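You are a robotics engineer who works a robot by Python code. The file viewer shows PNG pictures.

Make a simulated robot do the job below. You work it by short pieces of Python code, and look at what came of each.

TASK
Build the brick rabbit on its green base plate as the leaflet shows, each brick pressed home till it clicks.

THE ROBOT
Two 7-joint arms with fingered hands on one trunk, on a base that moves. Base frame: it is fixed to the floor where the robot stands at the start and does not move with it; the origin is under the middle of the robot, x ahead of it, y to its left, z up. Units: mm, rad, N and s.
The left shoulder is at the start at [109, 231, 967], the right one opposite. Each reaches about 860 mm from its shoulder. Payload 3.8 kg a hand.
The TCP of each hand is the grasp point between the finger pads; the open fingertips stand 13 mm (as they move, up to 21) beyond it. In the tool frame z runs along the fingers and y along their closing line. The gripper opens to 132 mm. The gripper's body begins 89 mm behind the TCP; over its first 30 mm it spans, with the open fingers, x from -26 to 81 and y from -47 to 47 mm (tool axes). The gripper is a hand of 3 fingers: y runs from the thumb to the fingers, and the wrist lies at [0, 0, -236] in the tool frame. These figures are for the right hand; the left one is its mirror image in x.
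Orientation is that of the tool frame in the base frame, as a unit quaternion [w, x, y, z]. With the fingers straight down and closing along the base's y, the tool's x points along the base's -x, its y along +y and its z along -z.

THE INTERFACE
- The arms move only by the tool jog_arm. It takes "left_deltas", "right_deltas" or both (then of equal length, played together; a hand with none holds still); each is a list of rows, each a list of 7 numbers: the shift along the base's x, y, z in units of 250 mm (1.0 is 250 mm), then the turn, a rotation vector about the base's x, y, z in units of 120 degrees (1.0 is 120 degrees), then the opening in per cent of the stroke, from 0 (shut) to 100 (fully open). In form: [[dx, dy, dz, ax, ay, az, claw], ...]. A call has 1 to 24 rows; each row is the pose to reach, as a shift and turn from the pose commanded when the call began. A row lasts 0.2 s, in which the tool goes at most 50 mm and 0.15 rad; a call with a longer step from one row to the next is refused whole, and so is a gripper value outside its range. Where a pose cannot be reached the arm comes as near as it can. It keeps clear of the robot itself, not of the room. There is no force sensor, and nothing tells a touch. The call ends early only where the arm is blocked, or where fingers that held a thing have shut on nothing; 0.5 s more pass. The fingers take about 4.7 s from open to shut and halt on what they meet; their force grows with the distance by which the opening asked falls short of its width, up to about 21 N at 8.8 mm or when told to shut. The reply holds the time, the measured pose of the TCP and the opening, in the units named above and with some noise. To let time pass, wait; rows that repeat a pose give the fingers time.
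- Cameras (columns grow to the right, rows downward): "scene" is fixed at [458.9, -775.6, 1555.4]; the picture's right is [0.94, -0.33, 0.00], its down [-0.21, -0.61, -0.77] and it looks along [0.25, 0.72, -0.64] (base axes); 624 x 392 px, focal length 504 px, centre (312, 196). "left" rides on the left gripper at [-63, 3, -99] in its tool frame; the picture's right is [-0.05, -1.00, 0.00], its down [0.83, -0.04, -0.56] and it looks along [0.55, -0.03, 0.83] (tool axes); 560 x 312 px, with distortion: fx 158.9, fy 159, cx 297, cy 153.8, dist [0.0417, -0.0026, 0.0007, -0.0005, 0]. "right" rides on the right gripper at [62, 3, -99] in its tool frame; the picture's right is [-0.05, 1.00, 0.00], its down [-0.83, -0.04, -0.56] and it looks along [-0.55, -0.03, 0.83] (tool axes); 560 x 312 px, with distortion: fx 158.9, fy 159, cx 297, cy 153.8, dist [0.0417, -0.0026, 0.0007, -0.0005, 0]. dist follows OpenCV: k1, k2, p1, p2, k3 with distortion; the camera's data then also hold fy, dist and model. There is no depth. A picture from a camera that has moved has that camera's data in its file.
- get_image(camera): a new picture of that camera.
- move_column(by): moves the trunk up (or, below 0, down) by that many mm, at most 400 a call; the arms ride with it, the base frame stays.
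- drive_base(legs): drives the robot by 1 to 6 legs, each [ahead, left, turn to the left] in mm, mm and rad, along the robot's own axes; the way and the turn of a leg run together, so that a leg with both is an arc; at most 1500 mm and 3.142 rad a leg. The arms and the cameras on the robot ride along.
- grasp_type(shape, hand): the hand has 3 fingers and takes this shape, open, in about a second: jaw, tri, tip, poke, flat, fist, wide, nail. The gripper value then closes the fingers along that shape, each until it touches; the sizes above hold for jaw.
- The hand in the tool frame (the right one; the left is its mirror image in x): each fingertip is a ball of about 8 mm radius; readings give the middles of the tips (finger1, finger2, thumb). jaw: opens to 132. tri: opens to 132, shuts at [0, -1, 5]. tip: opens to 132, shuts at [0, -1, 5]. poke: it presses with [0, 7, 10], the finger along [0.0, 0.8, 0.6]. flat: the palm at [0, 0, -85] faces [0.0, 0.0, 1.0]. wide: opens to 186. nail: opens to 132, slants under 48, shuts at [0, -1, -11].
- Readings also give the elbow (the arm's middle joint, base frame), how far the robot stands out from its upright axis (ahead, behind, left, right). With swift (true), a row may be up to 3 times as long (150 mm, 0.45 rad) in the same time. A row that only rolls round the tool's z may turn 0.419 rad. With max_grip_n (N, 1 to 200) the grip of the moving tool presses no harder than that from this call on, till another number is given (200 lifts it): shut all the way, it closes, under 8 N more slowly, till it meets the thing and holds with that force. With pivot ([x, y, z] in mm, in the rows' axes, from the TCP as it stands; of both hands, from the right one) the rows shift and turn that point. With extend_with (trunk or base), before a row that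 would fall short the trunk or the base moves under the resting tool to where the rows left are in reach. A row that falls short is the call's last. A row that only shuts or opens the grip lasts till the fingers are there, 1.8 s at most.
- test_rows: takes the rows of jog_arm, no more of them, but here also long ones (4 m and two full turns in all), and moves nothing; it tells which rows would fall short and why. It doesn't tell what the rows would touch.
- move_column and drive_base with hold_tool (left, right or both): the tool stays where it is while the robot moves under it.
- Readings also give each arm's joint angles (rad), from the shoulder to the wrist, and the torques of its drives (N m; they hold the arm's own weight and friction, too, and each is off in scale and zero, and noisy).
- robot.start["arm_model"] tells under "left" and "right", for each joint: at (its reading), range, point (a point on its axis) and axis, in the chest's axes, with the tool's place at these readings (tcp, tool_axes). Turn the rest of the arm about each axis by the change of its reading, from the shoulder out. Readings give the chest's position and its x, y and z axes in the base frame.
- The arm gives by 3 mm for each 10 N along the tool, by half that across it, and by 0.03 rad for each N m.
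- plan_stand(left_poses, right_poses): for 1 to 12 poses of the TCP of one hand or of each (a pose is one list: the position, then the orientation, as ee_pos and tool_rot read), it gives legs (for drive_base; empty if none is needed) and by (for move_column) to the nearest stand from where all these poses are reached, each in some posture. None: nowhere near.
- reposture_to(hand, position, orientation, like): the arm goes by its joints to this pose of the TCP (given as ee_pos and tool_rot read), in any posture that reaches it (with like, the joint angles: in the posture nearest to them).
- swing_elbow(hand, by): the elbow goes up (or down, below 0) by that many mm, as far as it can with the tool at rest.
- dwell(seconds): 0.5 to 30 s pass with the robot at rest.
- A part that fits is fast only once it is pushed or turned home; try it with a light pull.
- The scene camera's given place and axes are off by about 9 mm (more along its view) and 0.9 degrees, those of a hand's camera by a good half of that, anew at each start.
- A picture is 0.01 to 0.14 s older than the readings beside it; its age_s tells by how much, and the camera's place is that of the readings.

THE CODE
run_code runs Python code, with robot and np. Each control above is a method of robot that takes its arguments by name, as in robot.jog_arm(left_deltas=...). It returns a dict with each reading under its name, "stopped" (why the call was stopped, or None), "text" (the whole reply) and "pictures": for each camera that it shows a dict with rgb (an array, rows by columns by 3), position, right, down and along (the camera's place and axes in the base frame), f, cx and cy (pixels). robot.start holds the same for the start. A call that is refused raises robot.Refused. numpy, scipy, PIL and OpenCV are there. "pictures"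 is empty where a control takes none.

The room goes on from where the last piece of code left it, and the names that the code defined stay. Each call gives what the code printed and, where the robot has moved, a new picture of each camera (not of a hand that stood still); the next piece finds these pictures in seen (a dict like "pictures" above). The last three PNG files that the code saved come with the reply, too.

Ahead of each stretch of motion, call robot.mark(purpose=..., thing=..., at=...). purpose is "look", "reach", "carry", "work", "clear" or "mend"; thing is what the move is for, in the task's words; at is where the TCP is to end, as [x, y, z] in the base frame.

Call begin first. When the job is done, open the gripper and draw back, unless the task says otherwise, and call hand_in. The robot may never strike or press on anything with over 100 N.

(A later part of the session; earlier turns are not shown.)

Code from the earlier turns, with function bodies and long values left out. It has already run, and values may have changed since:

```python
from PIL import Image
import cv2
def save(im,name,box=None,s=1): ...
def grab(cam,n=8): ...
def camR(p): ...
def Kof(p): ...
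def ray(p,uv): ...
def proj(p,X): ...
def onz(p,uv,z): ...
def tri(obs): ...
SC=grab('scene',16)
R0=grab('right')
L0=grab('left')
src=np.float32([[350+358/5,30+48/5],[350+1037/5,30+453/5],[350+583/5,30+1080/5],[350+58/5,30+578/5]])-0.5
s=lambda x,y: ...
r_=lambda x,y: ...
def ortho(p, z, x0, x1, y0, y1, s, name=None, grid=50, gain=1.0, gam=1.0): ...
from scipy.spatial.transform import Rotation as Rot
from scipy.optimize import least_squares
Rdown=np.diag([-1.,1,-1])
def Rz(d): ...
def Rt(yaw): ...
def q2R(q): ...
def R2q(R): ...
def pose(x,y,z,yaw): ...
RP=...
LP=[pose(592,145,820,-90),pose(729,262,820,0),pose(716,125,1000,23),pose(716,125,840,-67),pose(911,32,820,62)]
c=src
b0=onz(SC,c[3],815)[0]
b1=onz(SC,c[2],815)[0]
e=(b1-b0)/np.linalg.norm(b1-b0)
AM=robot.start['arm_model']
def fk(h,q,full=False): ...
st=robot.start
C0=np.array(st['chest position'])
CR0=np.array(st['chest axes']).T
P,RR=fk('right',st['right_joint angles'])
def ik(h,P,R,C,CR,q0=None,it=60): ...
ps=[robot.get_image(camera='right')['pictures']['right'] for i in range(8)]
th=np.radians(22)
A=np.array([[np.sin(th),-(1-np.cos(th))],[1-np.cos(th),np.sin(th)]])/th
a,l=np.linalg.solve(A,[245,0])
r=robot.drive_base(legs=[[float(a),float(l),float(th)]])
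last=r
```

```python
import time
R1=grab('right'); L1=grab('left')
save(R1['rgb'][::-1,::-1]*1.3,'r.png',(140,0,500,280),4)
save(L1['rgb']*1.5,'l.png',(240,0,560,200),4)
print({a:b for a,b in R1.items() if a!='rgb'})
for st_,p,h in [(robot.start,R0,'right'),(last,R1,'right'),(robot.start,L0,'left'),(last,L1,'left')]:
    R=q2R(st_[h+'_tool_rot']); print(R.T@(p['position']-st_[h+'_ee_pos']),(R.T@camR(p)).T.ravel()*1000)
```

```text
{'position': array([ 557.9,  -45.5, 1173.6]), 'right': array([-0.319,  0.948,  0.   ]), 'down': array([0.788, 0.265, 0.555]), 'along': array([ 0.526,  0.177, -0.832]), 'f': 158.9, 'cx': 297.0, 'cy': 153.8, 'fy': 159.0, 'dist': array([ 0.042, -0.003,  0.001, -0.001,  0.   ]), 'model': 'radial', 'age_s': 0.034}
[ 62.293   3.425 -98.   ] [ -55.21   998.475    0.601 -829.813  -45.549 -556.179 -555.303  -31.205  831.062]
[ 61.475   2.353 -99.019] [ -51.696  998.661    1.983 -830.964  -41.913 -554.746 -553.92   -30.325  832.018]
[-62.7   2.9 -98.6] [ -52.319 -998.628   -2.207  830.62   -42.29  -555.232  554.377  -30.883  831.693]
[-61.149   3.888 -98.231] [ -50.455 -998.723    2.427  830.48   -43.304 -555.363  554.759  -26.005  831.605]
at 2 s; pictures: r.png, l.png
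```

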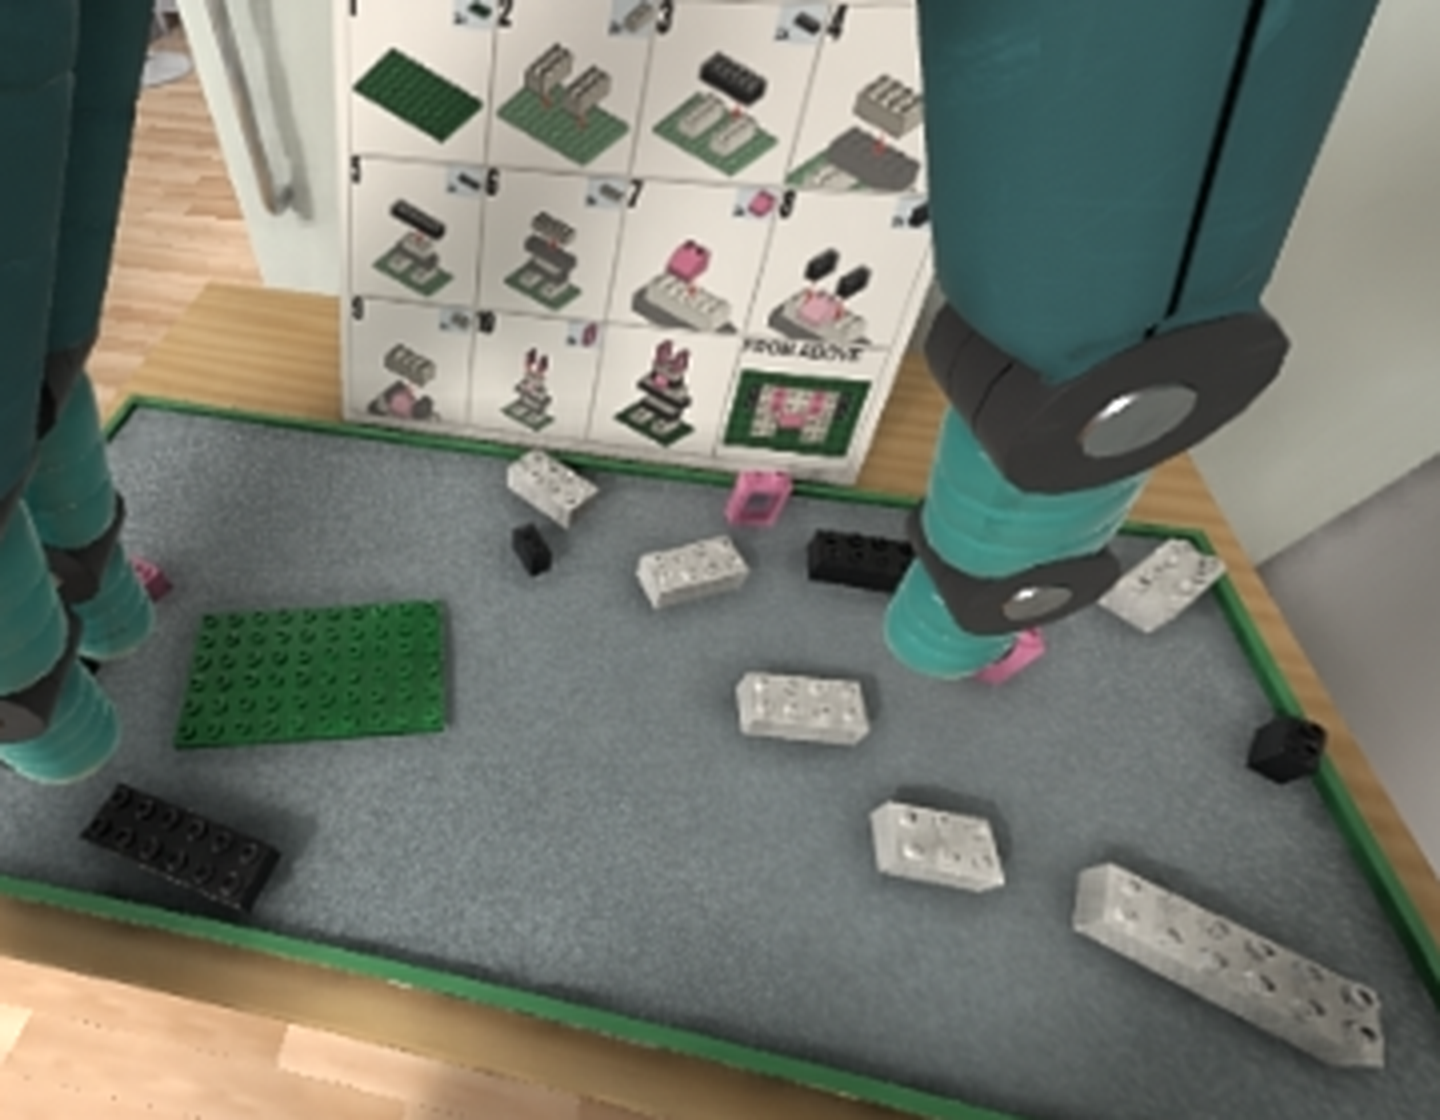

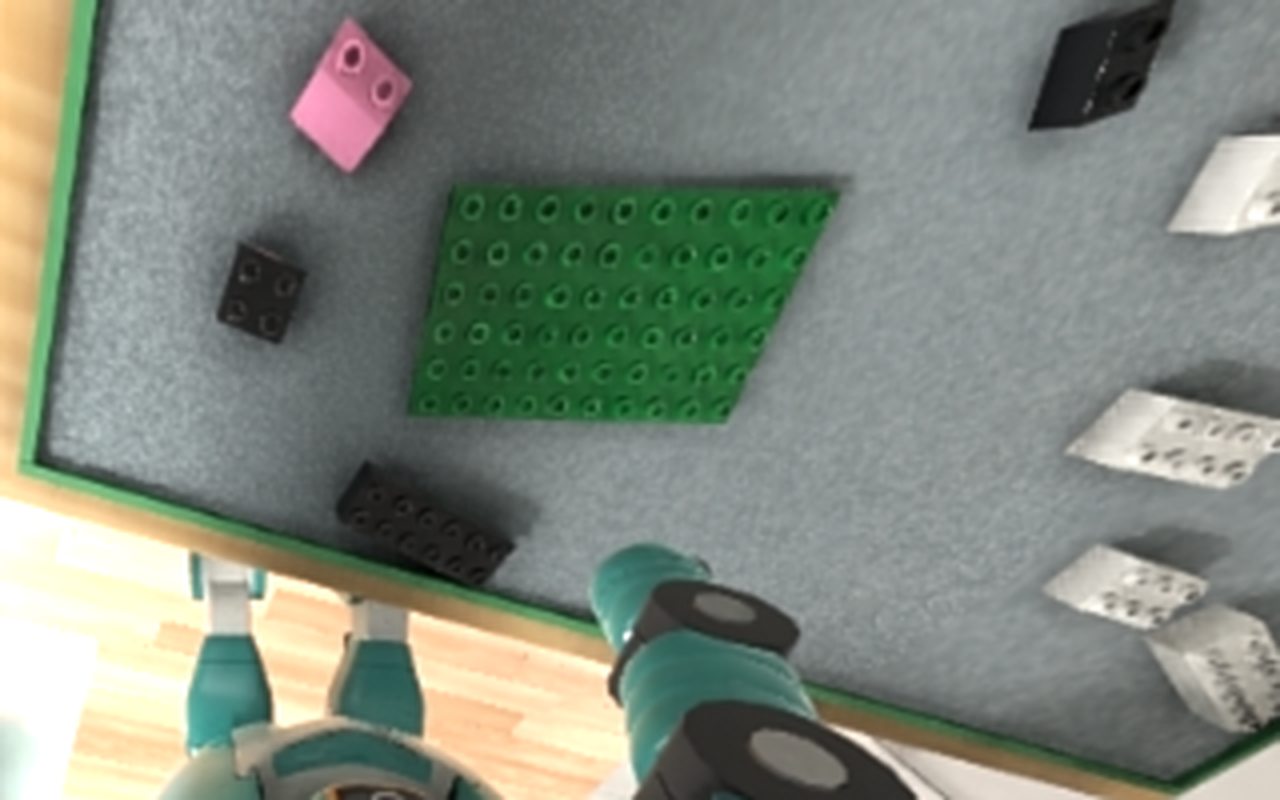

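```python
for c in ['right','left']:
    print(seen[c]['position'],seen[c]['along']*1000,last['pictures'][c]['position'] if c in last['pictures'] else None)
print(R1['position'],R1['along']*1000,L1['position'],L1['along']*1000)
from scipy.ndimage import gaussian_filter, binary_dilation, binary_erosion, map_coordinates
G=dict(P=16.,H=19.2,r=4.7,ri=3.0,hs=4.5,gap=.1,PH=4.0)
def spec(kind,nl,nw): return dict(kind=kind,nl=nl,nw=nw)
def height(sp): return {'plate':G['PH'],'win':2*G['H']}.get(sp['kind'],G['H'])
def halfs(sp): return sp['nl']*G['P']/2-G['gap'],sp['nw']*G['P']/2-G['gap']
def Tof(x,y,z,yaw):
    T=np.eye(4); T[:3,:3]=Rz(yaw); T[:3,3]=[x,y,z]; return T
def Texp(v):
    T=np.eye(4); T[:3,:3]=cv2.Rodrigues(np.array(v[3:],float))[0]; T[:3,3]=v[:3]; return T
def Tlog(T): return np.r_[T[:3,3],Rot.from_matrix(T[:3,:3]).as_rotvec()]
def Tcam(p):
    T=np.eye(4); T[:3,:3]=camR(p); T[:3,3]=p['position']; return T
def withT(p,T):
    q=dict(p); q['position']=T[:3,3]; q['right'],q['down'],q['along']=T[:3,:3].T; return q
inv=np.linalg.inv
def ap(T,X): return np.asarray(X,float)@T[:3,:3].T+T[:3,3]
def corners(sp,top=True):
    a,b=halfs(sp); h=height(sp)+(G['hs'] if top else 0)
    return np.array([[x,y,z] for z in (0,h) for x,y in ((-a,-b),(a,-b),(a,b),(-a,b))])
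NF=22
def cast(o,d,sp):
    a,b=halfs(sp); h=height(sp); P=G['P']
    pl=[((0,0,1),h),((1,0,0),a),((-1,0,0),a),((0,1,0),b),((0,-1,0),b),((0,0,-1),0)]
    if sp['kind']=='slope':   # studs on +x, slope falls to -x
        k=(h-G.get('lip',4.))/a; pl.append(((-k,0,1),h))
    N=np.array([p[0] for p in pl],float); c=np.array([p[1] for p in pl])
    dn=d@N.T; dn[dn==0]=1e-12; tt=(c-N@o)/dn
    tin=np.where(dn<0,tt,-1e9); cls=tin.argmax(1); t=tin.max(1); tout=np.where(dn>0,tt,1e9).min(1)
    t=np.where((t<tout)&(t>0),t,1e9); nx=np.zeros(len(d)); ny=nx.copy()
    t1=(h+G['hs']-o[2])/dn[:,0]; t0=(h-o[2])/dn[:,0]
    p1=o[:2]+d[:,:2]*t1[:,None]; p0=o[:2]+d[:,:2]*t0[:,None]
    n=np.array([sp['nl'],sp['nw']]); lo=np.array([1,0]) if sp['kind']=='slope' else 0
    A=(d[:,:2]**2).sum(1)+1e-12
    for pp in (p1,p0):
        cc=(np.clip(np.floor(pp/P+n/2),lo,n-1)-n/2+.5)*P
        r1=np.hypot(*(p1-cc).T); oc=o[:2]-cc; B=(oc*d[:,:2]).sum(1); C=(oc**2).sum(1)
        m=(r1<G['r'])&(t1<t)&(t1>0); t[m]=t1[m]; cls[m]=7
        mi=m&(r1<G['ri'])
        ti=(-B+np.sqrt(np.maximum(B*B-A*(C-G['ri']**2),0)))/A
        cls[mi]=np.where(ti[mi]<t0[mi],9,10); q=(oc+d[:,:2]*ti[:,None])/G['ri']; nx[mi]=q[mi,0]; ny[mi]=q[mi,1]
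        D=B*B-A*(C-G['r']**2); ts=(-B-np.sqrt(np.maximum(D,0)))/A
        m=(D>0)&(ts>t1)&(ts<t0)&(ts<t)&(ts>0); t[m]=ts[m]; cls[m]=8; q=(oc+d[:,:2]*ts[:,None])/G['r']; nx[m]=q[m,0]; ny[m]=q[m,1]
    X=o+d*np.minimum(t,5000)[:,None]
    F=np.zeros((len(d),NF),np.float32); F[np.arange(len(d)),cls]=1
    F[:,11]=F[:,8]*nx; F[:,12]=F[:,8]*ny; F[:,13]=F[:,9]*nx; F[:,14]=F[:,9]*ny
    up=F[:,0]+F[:,7]; x=X[:,0]/a; y=X[:,1]/b
    F[:,15]=up*x; F[:,16]=up*y; F[:,17]=up*x*x; F[:,18]=up*y*y; F[:,19]=up*x*y
    F[:,20]=F[:,8]*(nx*nx-ny*ny); F[:,21]=F[:,8]*nx*ny
    return t,cls,F
def edges(sp):
    a,b=halfs(sp); h=height(sp); P=G['P']; c=corners(sp,False); L=[]
    if sp['kind']=='slope':
        lip=G.get('lip',4.); pr=[(-a,0),(a,0),(a,h),(0,h),(-a,lip)]
        for i in range(5):
            (x,z),(x2,z2)=pr[i],pr[(i+1)%5]
            L+=[np.linspace([x,-b,z],[x,b,z],20)]+[np.linspace([x,y,z],[x2,y,z2],20) for y in(-b,b)]
    else:
        for i in range(4):
            j=(i+1)%4
            for u,v in((i,j),(4+i,4+j),(i,4+i)): L.append(np.linspace(c[u],c[v],int(np.linalg.norm(c[u]-c[v])/1.2)+3))
    th=np.linspace(0,2*np.pi,21)
    for i in range(1 if sp['kind']=='slope' else 0,sp['nl']):
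        for j in range(sp['nw']):
            L.append(np.c_[(i-sp['nl']/2+.5)*P+G['r']*np.cos(th),(j-sp['nw']/2+.5)*P+G['r']*np.sin(th),th*0+h+G['hs']])
    return L
def visible(p,X,objs):
    d=X-p['position']; L=np.linalg.norm(d,axis=1); d=d/L[:,None]; ok=(d@p['along'])>.3
    for sp,T in objs:
        t,_,_=cast(ap(inv(T),p['position']),d@T[:3,:3],sp); ok&=t>L-.3
    return ok
def overlay(p,objs,name,box=None,s=4,gam=.7,flip=False,both=False):
    H,W=p['rgb'].shape[:2]; box=box or (0,0,W,H)
    im=255*(np.clip(p['rgb'],0,255)/255)**gam
    im=np.array(Image.fromarray(im.astype(np.uint8)).crop(box).resize((int((box[2]-box[0])*s),int((box[3]-box[1])*s)),Image.BICUBIC)); raw=im.copy()
    for sp,T in objs:
        X=ap(T,np.concatenate(edges(sp))); X=X[visible(p,X,objs)]
        if len(X)==0: continue
        for u,v in (proj(p,X)+.5-box[:2])*s-.5:
            if abs(u)<5000 and abs(v)<5000: cv2.circle(im,(int(u*16),int(v*16)),12,(255,40,0),-1,cv2.LINE_AA,4)
    if flip: im=im[::-1,::-1]; raw=raw[::-1,::-1]
    if both: im=np.concatenate([raw,im],1 if im.shape[0]*1.2>im.shape[1] else 0)
    save(im,name)
SP=dict(plate=spec('plate',6,10),W4a=spec('b',4,2),W4b=spec('b',4,2),W4c=spec('b',4,2),W4d=spec('b',4,2),W3=spec('b',3,2),W6=spec('b',6,2),K8=spec('b',8,2),K6=spec('b',6,2),K2a=spec('b',2,1),K2b=spec('b',2,1),K22=spec('b',2,2),S=spec('slope',2,2),Ea=spec('win',2,1),Eb=spec('win',2,1))
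ZM=800.
XY=dict(plate=[716,133,23],W4a=[911,32,62],W4b=[864,-80,-54],W4c=[782,-157,-76],W4d=[946,-368,-31],W3=[722,-228,-83],W6=[709,-345,75],K8=[915,-222,-84],K6=[592,145,88],K2a=[849,26,45],K2b=[840,-405,-25],K22=[658,276,0],S=[729,262,-15],Ea=[932,-118,-45],Eb=[855,-272,0])
def allobjs(): return [(SP[k],Tof(v[0],v[1],ZM,v[2])) for k,v in XY.items()]
overlay(SC,allobjs(),'o.png',(180,100,560,392),4)
overlay(R1,allobjs(),'r.png',(60,30,420,230),4,flip=True)
overlay(L1,allobjs(),'l.png',(240,0,560,200),4)
```

```text
[ 557.9  -45.5 1173.6] [ 526.   177.  -831.8] None
[ 695.2  313.  1141.3] [-505.1 -231.7 -831.3] None
[ 557.9  -45.5 1173.6] [ 526.   177.  -831.8] [ 695.2  313.  1141.3] [-505.1 -231.7 -831.3]
at 2 s; pictures: o.png, r.png, l.png
```

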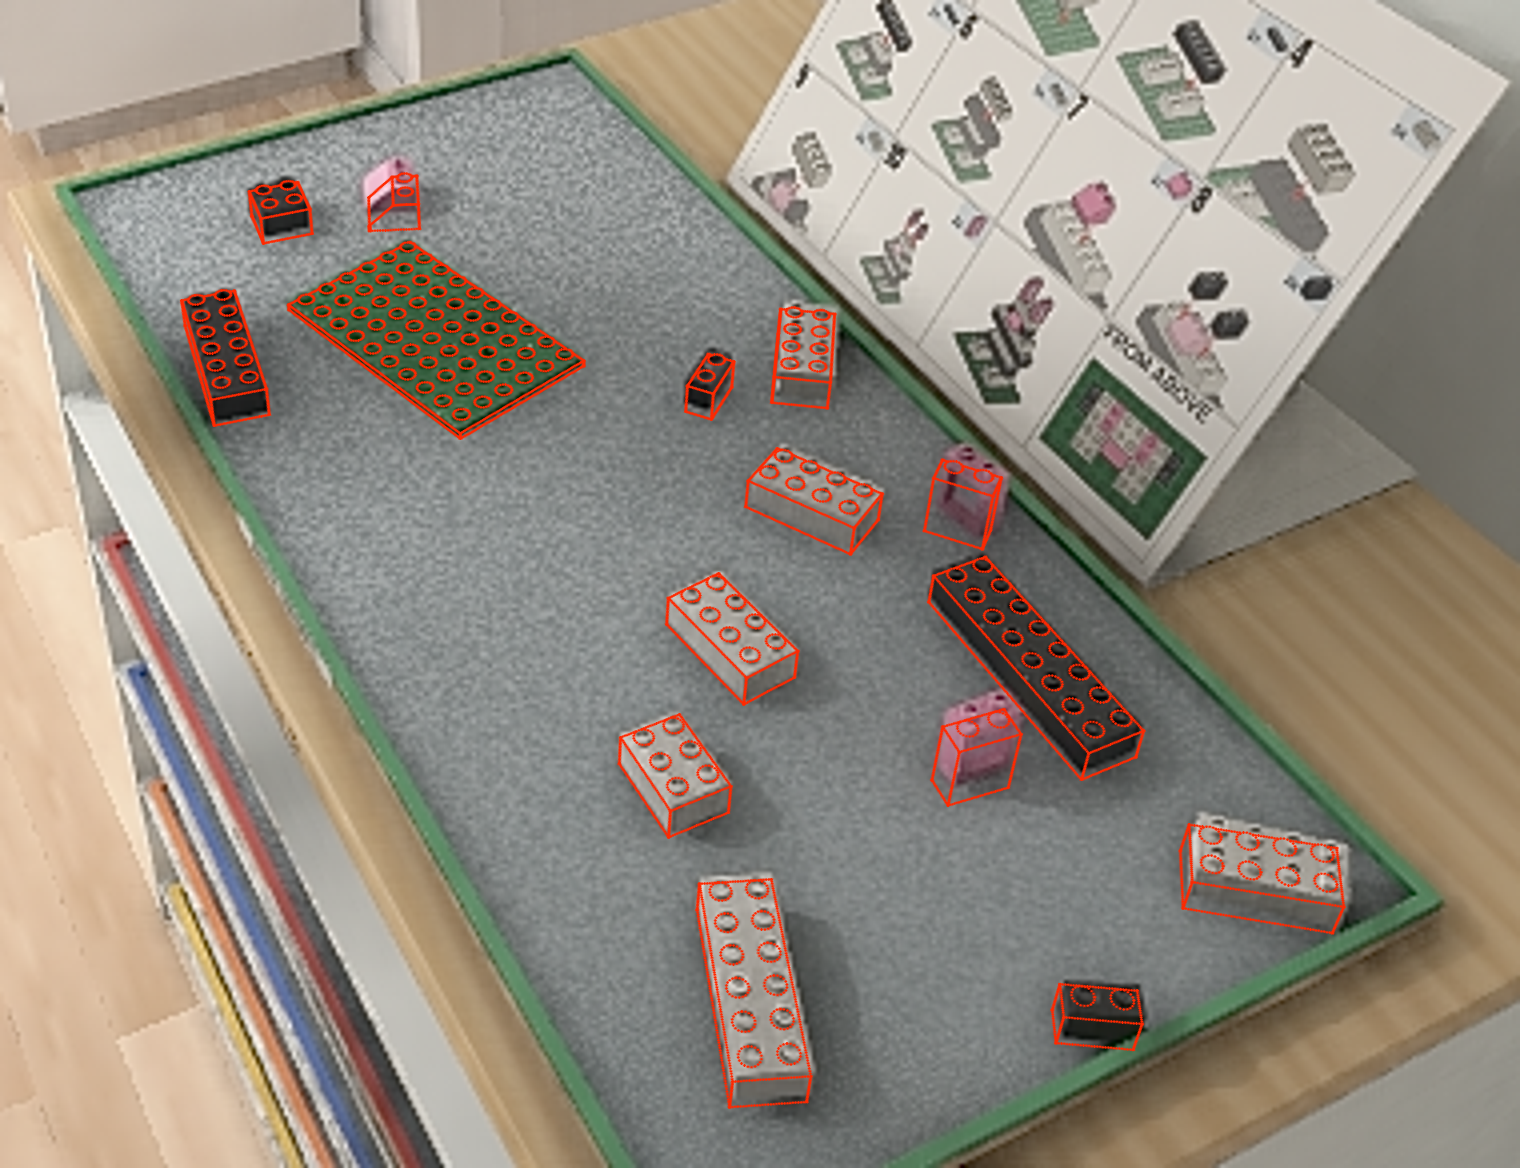

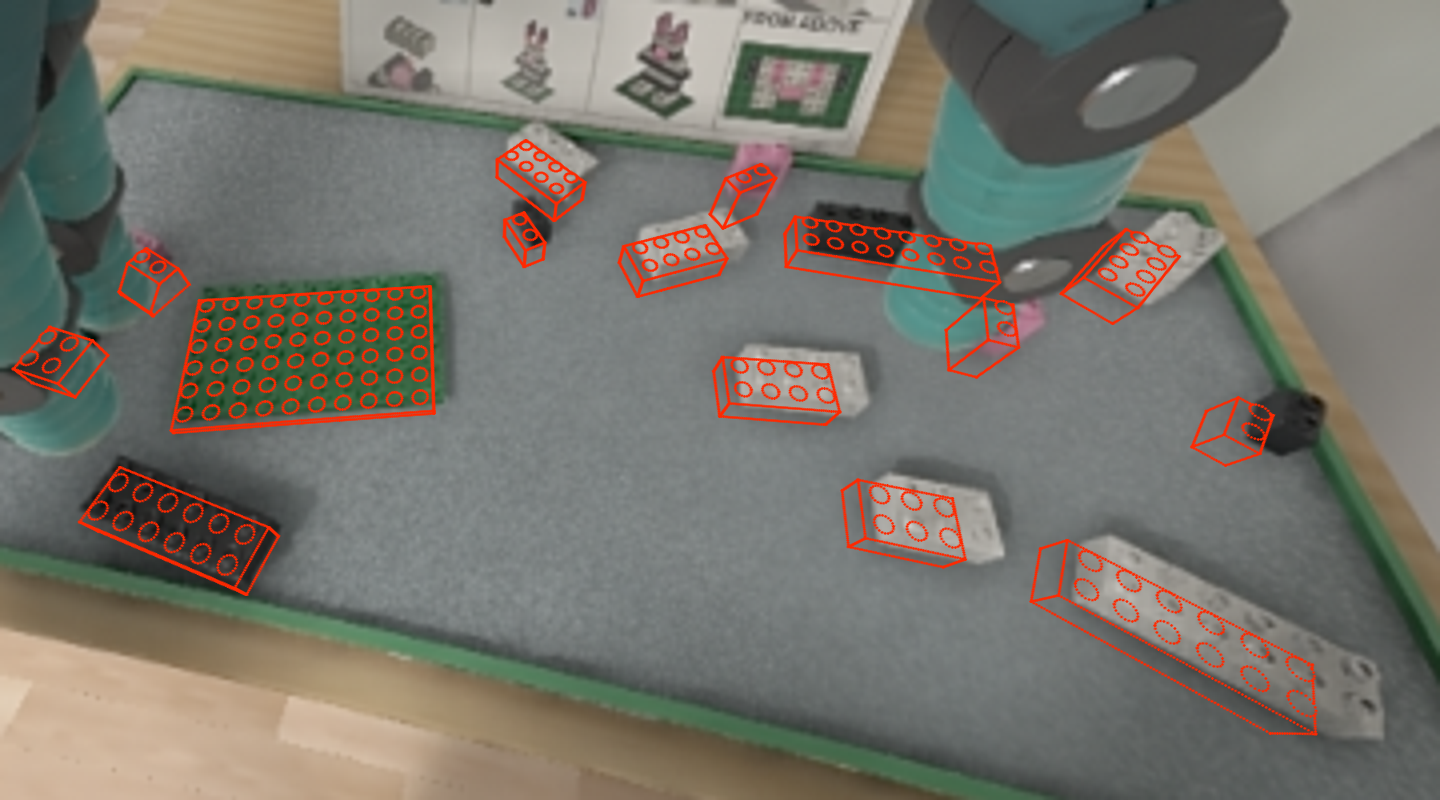

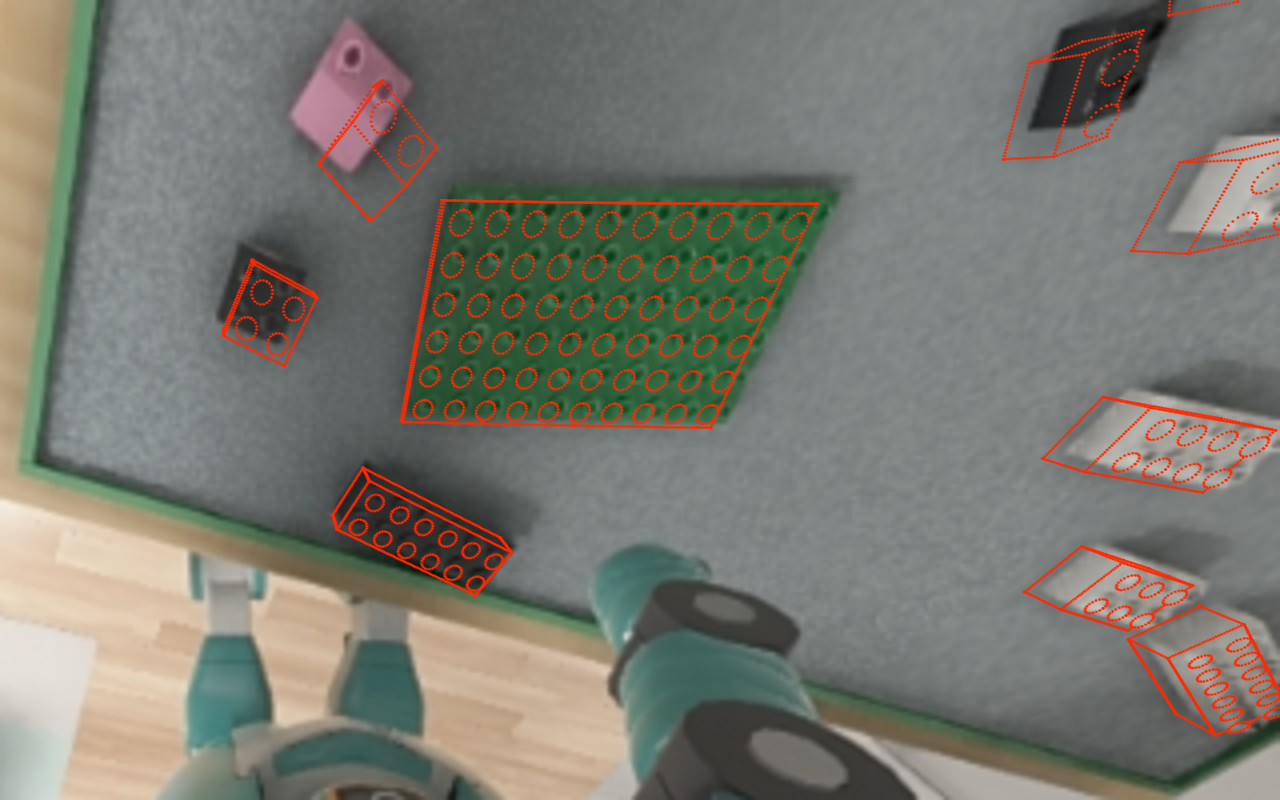

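```python
f1=lambda x,y:np.array([420-x/4-.5,230-y/4-.5]); f2=lambda x,y:np.array([240+x/4-.5,y/4-.5]); f3=lambda x,y:np.array([180+x/4-.5,100+y/4-.5])
pc=dict(NL=[-48,80,3],NR=[-48,-80,3],FR=[48,-80,3],FL=[48,80,3])
ob=[(R1,'right',f1,dict(W4a=(551,165),K2a=(532,225),W4b=(692,246),Ea=(760,173),W4c=(803,384),W3=(936,520),W6=(1220,636),K2b=(1288,423),W4d=(1162,260),K6=(183,522),NL=(176,423),NR=(443,403),FR=(441,277),FL=(205,293))),
(L1,'left',f2,dict(S=(352,96),K22=(262,293),K6=(425,523),K2a=(1100,68),W3=(1126,586),NL=(408,415),NR=(729,422),FR=(840,190),FL=(455,185))),
(R0,'right',r_,dict(W6=(262,312),W3=(404,314),W4c=(490,356),W4b=(575,406),K2a=(692,395),W4a=(690,431),K8=(428,440),W4d=(292,465),K2b=(228,404),Ea=(539,460),Eb=(378,424),NR=(730,278),FR=(757,349))),
(SC,'scene',f3,dict(K22=(279,205),S=(391,186),K6=(225,354),K2a=(708,378),W4a=(808,352),W4b=(818,496),Ea=(973,490),K8=(1036,661),Eb=(980,737),W4c=(733,637),W3=(674,772),W6=(756,990),W4d=(1267,870),K2b=(1101,1011),NL=(288,306),NR=(459,432),FR=(582,362),FL=(406,241)))]
keys=list(XY); cams=['scene','right','left']
PRI=dict(scene=np.array([7,7,12,.012,.012,.012]),right=np.array([4,4,6,.007,.007,.007]),left=np.array([4,4,6,.007,.007,.007]))
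def res(x):
    out=[x[1+6*i:7+6*i]/PRI[c] for i,c in enumerate(cams)]
    for p,c,f,d in ob:
        i=cams.index(c); q=withT(p,Tcam(p)@Texp(x[1+6*i:7+6*i]))
        for k,uv in d.items():
            kk='plate' if k in pc else k; j=19+3*keys.index(kk)
            X=ap(Tof(x[j],x[j+1],x[0],x[j+2]),pc[k] if k in pc else [0,0,height(SP[k])/2+1])
            out.append((proj(q,X)[0]-f(*uv))/.5)
    out.append((x[21::3]-x0[21::3])/5)
    return np.concatenate(out)
x0=np.r_[ZM,np.zeros(18),np.ravel([XY[k] for k in keys])]
o=least_squares(res,x0,x_scale='jac'); x=o.x
print(np.sqrt(np.mean(o.fun**2)),x[0],x[1:19].reshape(3,6)); print(np.sqrt(np.diag(inv(o.jac.T@o.jac)))[:22])
ZM=x[0]; CAL={c:x[1+6*i:7+6*i].copy() for i,c in enumerate(cams)}
for j,k in enumerate(keys): XY[k]=x[19+3*j:22+3*j].copy()
print(XY)

SS=3; _rays={}
def subrays(p):
    key=p['rgb'].shape[:2]
    if key not in _rays:
        H,W=key; U,V=np.meshgrid((np.arange(W*SS)+.5)/SS-.5,(np.arange(H*SS)+.5)/SS-.5)
        j=np.arange(W*SS)%SS-1; i=np.arange(H*SS)%SS-1
        U=U+i[:,None]/SS**2; V=V-j[None,:]/SS**2
        _rays[key]=ray(withT(p,np.eye(4)),np.c_[U.ravel(),V.ravel()]).reshape(H*SS,W*SS,3)
    return _rays[key]
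def teal(p,dil=2):
    im=gaussian_filter(p['rgb'],(.6,.6,0)); r,g,b=im[...,0],im[...,1],im[...,2]
    m=(g>1.35*r+3)&(b>1.3*r+3)&(b>.8*g)
    m=binary_erosion(m,iterations=2,border_value=1)
    return binary_dilation(m,iterations=2+dil)
def lin(p,A,parts,occ=(),mask=None,sig=.6,margin=2,jac=True,dbg=None):
    # A: target frame in camera; parts: [(spec,T in target frame)]; occ: [(spec,T in camera)]
    H,W=p['rgb'].shape[:2]; p0=withT(p,np.eye(4))
    X=np.concatenate([ap(A@T,corners(sp)) for sp,T in parts])
    if (X[:,2]/np.linalg.norm(X,axis=1)).min()<.33: return None
    uv=proj(p0,X); u0,v0=np.maximum(np.floor(uv.min(0))-margin-3,0).astype(int); u1,v1=np.minimum(np.ceil(uv.max(0))+margin+4,[W,H]).astype(int)
    if u1-u0<8 or v1-v0<8: return None
    d=subrays(p)[v0*SS:v1*SS,u0*SS:u1*SS].reshape(-1,3); h,w=v1-v0,u1-u0
    def down(F):
        F=F.reshape(h,SS,w,SS,-1).mean((1,3)); return gaussian_filter(F,(sig,sig,0),mode='nearest')
    def rend(A_):
        ts=[];Fs=[]
        for sp,T in parts:
            B=A_@T; t,c,F=cast(-B[:3,:3].T@B[:3,3],d@B[:3,:3],sp); ts.append(t);Fs.append(F)
        tm=np.min(ts,0)
        return tm,down(np.concatenate([F*((t==tm)&(t<1e8))[:,None] for t,F in zip(ts,Fs)]+[(tm>1e8)[:,None].astype(np.float32)],1))
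    tm,F=rend(A); cov=1-F[...,-1]
    use=binary_dilation(cov>.5,iterations=margin) if margin>0 else cov>.97
    for sp,B in occ:
        Xo=ap(B,corners(sp))
        if Xo[:,2].min()<5: continue
        o=proj(p0,Xo)
        if o[:,0].max()<u0 or o[:,0].min()>u1 or o[:,1].max()<v0 or o[:,1].min()>v1: continue
        t,_,_=cast(-B[:3,:3].T@B[:3,3],d@B[:3,:3],sp)
        use&=~binary_dilation((t<tm).reshape(h,SS,w,SS).any((1,3)),iterations=1)
    if mask is not None: use&=~mask[v0:v1,u0:u1]
    if (use&(cov>.5)).sum()<40: return None
    V,U=np.nonzero(use); x=(U-U.mean())/(U.std()+1); y=(V-V.mean())/(V.std()+1)
    bg=np.c_[x*0+1,x,y,x*x,x*y,y*y]
    def des(F): F=F[use]; return np.c_[F[:,:-1],F[:,-1:]*bg]
    D=des(F); Y=p['rgb'][v0:v1,u0:u1][use]; wt=np.ones(len(Y))
    for it in range(3):
        Dw=D*wt[:,None]; Ni=inv(Dw.T@Dw+1e-3*np.eye(D.shape[1])); co=Ni@Dw.T@(Y*wt[:,None]); r=Y-D@co
        e=np.sqrt((r**2).mean(1)); sc=max(np.sqrt(np.mean((e*wt)**2)),1.5); wt=1/np.sqrt(1+(e/(3*sc))**2)
    out=dict(A=A.copy(),rms=np.sqrt(np.mean(e**2)),n=len(Y),frac=(use&(cov>.5)).sum()/max((cov>.5).sum(),1))
    if dbg:
        a=p['rgb'][v0:v1,u0:u1]; b=a*0; b[use]=D@co; c=a*0; c[use]=128+3*r
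        im=np.concatenate([255*(np.clip(a,0,255)/255)**.7,255*(np.clip(b,0,255)/255)**.7,c],1); save(im,dbg,s=min(1500/im.shape[1],1000/im.shape[0]))
    if not jac: return out
    Dw=D*wt[:,None]; Ni=inv(Dw.T@Dw+1e-3*np.eye(D.shape[1]))
    px=X[:,2].mean()/p['f']; rad=np.linalg.norm(X-A[:3,3],axis=1).max(); J=[]
    for i in range(6):
        e_=np.zeros(6); e_[i]=.3*px/(1 if i<3 else rad*.7)
        j=((des(rend(A@Texp(e_))[1])-des(rend(A@Texp(-e_))[1]))@co)/(2*e_[i])*wt[:,None]
        J.append((j-Dw@(Ni@(Dw.T@j))).ravel())
    J=np.array(J).T/sc; rr=(r*wt[:,None]).ravel()/sc
    Hh=J.T@J/20+np.diag([1e-4]*3+[1.]*3); out['d']=np.linalg.solve(Hh,J.T@rr/20)
    Cv=inv(Hh)+np.diag([(.08*px)**2]*3+[(.08*px/rad)**2]*3)
    out['C']=Cv; out['L']=np.linalg.cholesky(inv(Cv)).T; out['px']=px
    return out
def cal(p,c): return withT(p,Tcam(p)@Texp(CAL[c]))
t=time.time(); o=lin(L1,inv(Tcam(cal(L1,'left')))@Tof(*XY['plate'][:2],ZM,XY['plate'][2]),[(SP['plate'],np.eye(4))],dbg='d.png'); print(o['d'],np.sqrt(np.diag(o['C'])),o['rms'],time.time()-t)
overlay(cal(R1,'right'),allobjs(),'r.png',(60,30,420,230),4,flip=True)
```

```text
0.588801100964277 808.0443015092122 [[ 3.339 -2.305 -4.14   0.001  0.002  0.011]
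 [ 0.979  2.427  8.45   0.008  0.005  0.006]
 [ 2.24   1.857  0.344 -0.003  0.001  0.006]]
[3.617 4.687 4.785 5.38  0.004 0.004 0.004 2.562 2.747 3.347 0.002 0.003 0.003 2.491 2.839 3.418 0.005 0.004 0.004 2.256 2.537 0.269]
{'plate': array([719.893, 129.127,  22.666]), 'W4a': array([916.5  ,  28.099,  62.   ]), 'W4b': array([868.639, -85.282, -54.   ]), 'W4c': array([ 784.055, -163.327,  -76.   ]), 'W4d': array([ 948.596, -372.924,  -31.   ]), 'W3': array([ 723.665, -231.961,  -83.   ]), 'W6': array([ 710.701, -349.96 ,   75.   ]), 'K8': array([ 916.781, -229.366,  -84.   ]), 'K6': array([597.924, 144.728,  88.   ]), 'K2a': array([853.391,  25.746,  45.   ]), 'K2b': array([ 841.146, -409.666,  -25.   ]), 'K22': array([664.415, 279.159,   0.   ]), 'S': array([739.009, 276.709, -15.   ]), 'Ea': array([ 942.326, -119.468,  -45.   ]), 'Eb': array([ 862.244, -269.451,    0.   ])}
[-0.461  0.306  0.719 -0.01  -0.002 -0.004] [0.177 0.226 0.294 0.003 0.004 0.002] 5.362943475653213 1.8087482452392578
at 2 s; pictures: d.png, r.png
```

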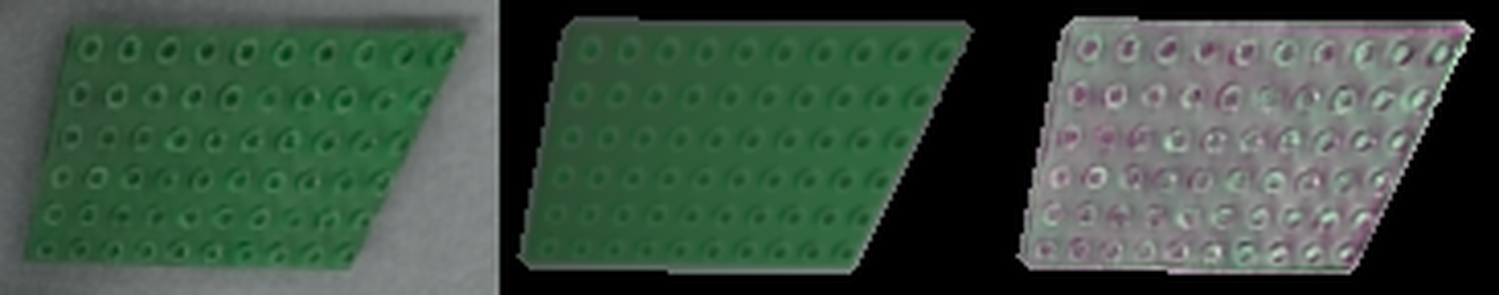

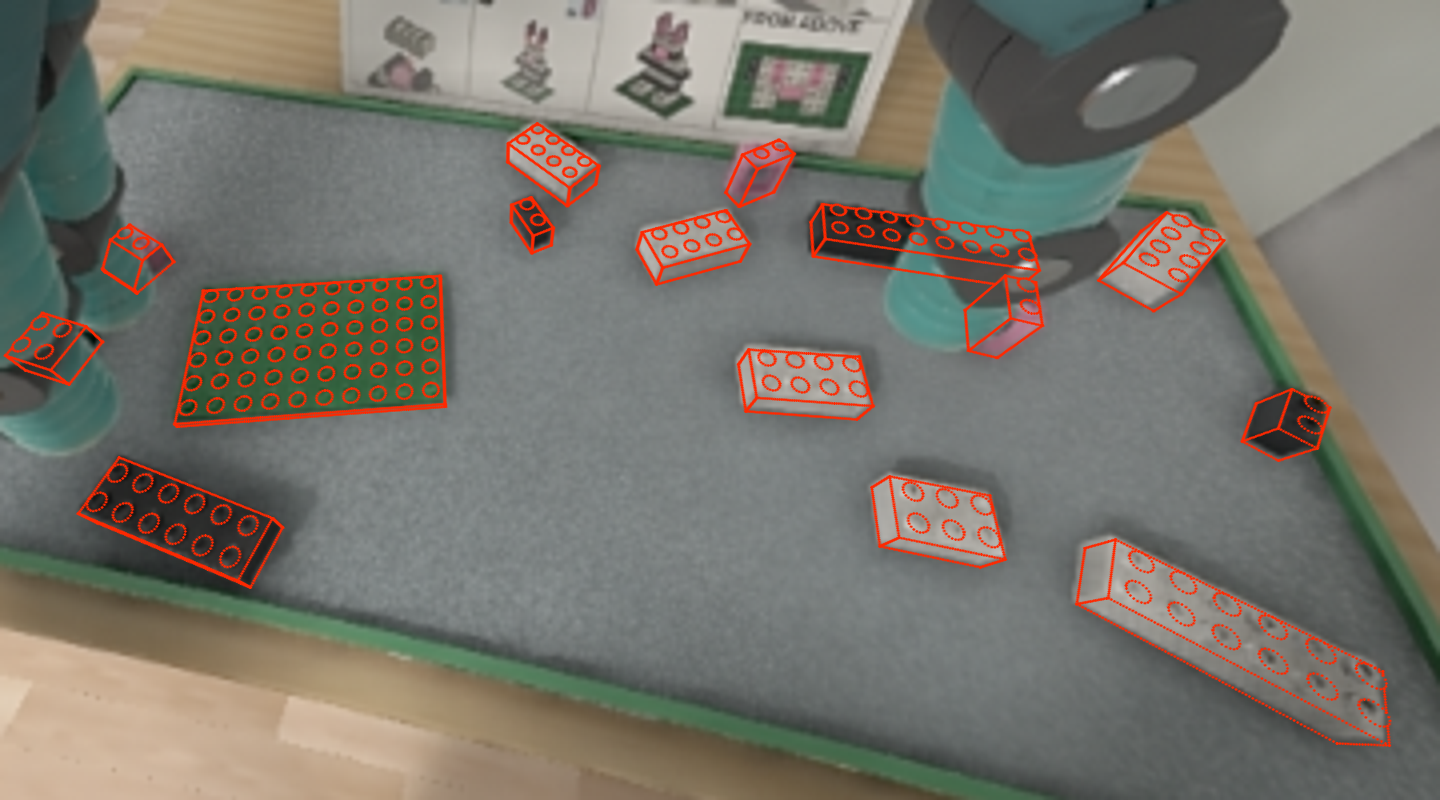

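```python
VIEWS=[]
def addview(p,c,names=None,mask=None):
    v=dict(p=p,c=c,names=list(names or XY),mask=teal(p) if mask is None else mask,e=np.zeros(6),obs={}); VIEWS.append(v); return v
def TW(k): return Tof(XY[k][0],XY[k][1],ZM,XY[k][2])
def vcam(v): return Tcam(v['p'])@Texp(v['e'])@Texp(CAL[v['c']])
def relin(v,names=None):
    Ti=inv(vcam(v))
    for k in names or v['names']:
        o=lin(v['p'],Ti@TW(k),[(SP[k],np.eye(4))],[(SP[j],Ti@TW(j)) for j in v['names'] if j!=k],v['mask'],sig=.4 if v['c']=='scene' else .6)
        if o and o['frac']>.55: o['B']=o['A']@Texp(o['d']); v['obs'][k]=o
        else: v['obs'].pop(k,None)
VN=np.array([.4]*3+[.002]*3)
def ba(verbose=True):
    global ZM
    nk=len(keys)
    def res(x):
        out=[x[1+6*i:7+6*i]/PRI[c] for i,c in enumerate(cams)]
        Ts={k:Tof(x[19+3*j],x[20+3*j],x[0],x[21+3*j]) for j,k in enumerate(keys)}
        for n,v in enumerate(VIEWS):
            e=x[19+3*nk+6*n:25+3*nk+6*n]; i=cams.index(v['c']); out.append(e/VN)
            Ti=inv(Tcam(v['p'])@Texp(e)@Texp(x[1+6*i:7+6*i]))
            for k,o in v['obs'].items():
                r=o['L']@Tlog(inv(o['B'])@Ti@Ts[k]); out.append(r/(1+r@r/12)**.25)
        out.append((x[19:19+3*nk]-x0[19:19+3*nk])/50)
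        return np.concatenate(out)
    x0=np.r_[ZM,np.ravel([CAL[c] for c in cams]),np.ravel([XY[k] for k in keys]),np.ravel([v['e'] for v in VIEWS])]
    o=least_squares(res,x0,x_scale='jac',max_nfev=8,ftol=1e-4); x=o.x
    ZM=x[0]
    for i,c in enumerate(cams): CAL[c]=x[1+6*i:7+6*i].copy()
    for j,k in enumerate(keys): XY[k]=x[19+3*j:22+3*j].copy()
    for n,v in enumerate(VIEWS): v['e']=x[19+3*nk+6*n:25+3*nk+6*n].copy()
    sd=np.sqrt(np.diag(inv(o.jac.T@o.jac))); u=np.array([1,1,1,1e3,1e3,1e3])
    print('rms %.2f ZM %.2f+-%.2f'%(np.sqrt(np.mean(o.fun**2)),ZM,sd[0]))
    if verbose:
        for i,c in enumerate(cams): print(c,(CAL[c]*u).round(2),(sd[1+6*i:7+6*i]*u).round(2))
        print({k:XY[k].round(1).tolist() for k in keys})
        for v in VIEWS: print(v['c'],(v['e']*u).round(2),{k:round(float(np.linalg.norm(o['L']@Tlog(inv(o['B'])@inv(vcam(v))@TW(k)))),1) for k,o in v['obs'].items()})
XY['Ea'][2]=-65
for p,c in [(SC,'scene'),(R0,'right'),(R1,'right'),(L1,'left')]: addview(p,c)
t=time.time()
for it in range(3):
    for v in VIEWS: relin(v)
    ba(it==2); print(time.time()-t)
```

```text
rms 0.59 ZM 808.61+-3.33
10.642796516418457
rms 0.58 ZM 809.02+-3.33
21.31782341003418
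rms 0.53 ZM 809.33+-3.33
scene [ 3.1  -2.31 -4.23  2.39  0.84  9.66] [3.58 2.95 2.92 2.06 3.12 2.86]
right [2.01 0.9  7.29 6.13 5.8  5.29] [1.75 2.66 3.15 1.66 2.12 2.85]
left [ 1.86  2.05 -0.49 -4.34  1.07  4.62] [2.09 2.65 3.03 2.31 2.62 3.15]
{'plate': [719.1, 130.1, 22.4], 'W4a': [917.4, 30.4, 62.6], 'W4b': [868.0, -83.4, -55.3], 'W4c': [783.6, -160.5, -77.7], 'W4d': [949.1, -371.4, -35.9], 'W3': [722.9, -230.1, -82.7], 'W6': [710.2, -347.9, 75.7], 'K8': [915.7, -226.1, -84.5], 'K6': [596.8, 145.5, 87.4], 'K2a': [853.2, 27.4, 42.2], 'K2b': [840.9, -408.2, -23.2], 'K22': [663.2, 280.2, 4.3], 'S': [736.6, 277.7, -11.0], 'Ea': [941.0, -117.8, -68.4], 'Eb': [861.3, -267.7, 4.3]}
scene [ 0.01 -0.01 -0.    0.07  0.02  0.27] {'plate': 1.5, 'W4a': 0.7, 'W4b': 1.4, 'W4c': 1.0, 'W4d': 0.6, 'W3': 1.4, 'W6': 1.9, 'K8': 0.8, 'K6': 0.7, 'K2a': 1.3, 'K2b': 0.9, 'K22': 1.3, 'S': 1.7, 'Ea': 0.7, 'Eb': 0.9}
right [-0.06 -0.   -0.   -0.23  0.42  0.35] {'plate': 1.0, 'W4a': 1.3, 'W4b': 1.4, 'W4c': 1.7, 'W4d': 1.5, 'W3': 0.9, 'W6': 1.9, 'K8': 1.3, 'K6': 1.3, 'K2a': 1.5, 'K2b': 1.8, 'Ea': 1.4, 'Eb': 1.7}
right [0.08 0.01 0.03 0.72 0.05 0.08] {'plate': 2.5, 'W4a': 1.1, 'W4b': 1.0, 'W4c': 0.8, 'W4d': 2.0, 'W3': 1.1, 'W6': 2.4, 'K8': 1.3, 'K6': 1.9, 'K2a': 1.1, 'K2b': 1.2, 'Ea': 1.5, 'Eb': 1.5}
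left [ 0.02  0.02 -0.   -0.35  0.09  0.38] {'plate': 4.8, 'W4b': 1.7, 'W4c': 0.8, 'W3': 0.7, 'W6': 0.6, 'K6': 1.9, 'K2a': 3.0, 'K22': 1.0, 'S': 0.7}
32.84331226348877
at 2 s; pictures: none, as the robot has not moved
```

```python
SCc,R0c,R1c,L1c=[withT(v['p'],vcam(v)) for v in VIEWS]
print('NL',tri([(SCc,f3(55,186)),(R0c,r_(1300,82)),(L1c,f2(19,473))]))
print('FL',tri([(SCc,f3(576,50)),(R1c,f1(130,67))]))
print('FR',tri([(SCc,f3(1443,902)),(R1c,f1(1205,202))]))
save(SC['rgb']*1.6,'a.png',(430,295,550,385),10)
ortho(SCc,ZM,780,1020,-480,120,2.4,'b.png',grid=20,gam=.6)
ortho(R1c,ZM,780,1020,-480,120,2.4,'c.png',grid=20,gam=.6);
```

```text
NL (array([532.022, 359.655, 814.077]), [array([-0.3,  0.4]), array([0.6, 0.3]), array([ 0.1, -0.2])])
FL (array([916.557, 410.104, 811.703]), [array([ 0.1, -0.3]), array([-0.2, -0.3])])
FR (array([1012.972, -410.171,  816.612]), [array([ 0.2, -0.3]), array([ 0. , -0.2])])
at 2 s; pictures: a.png, b.png, c.png
```

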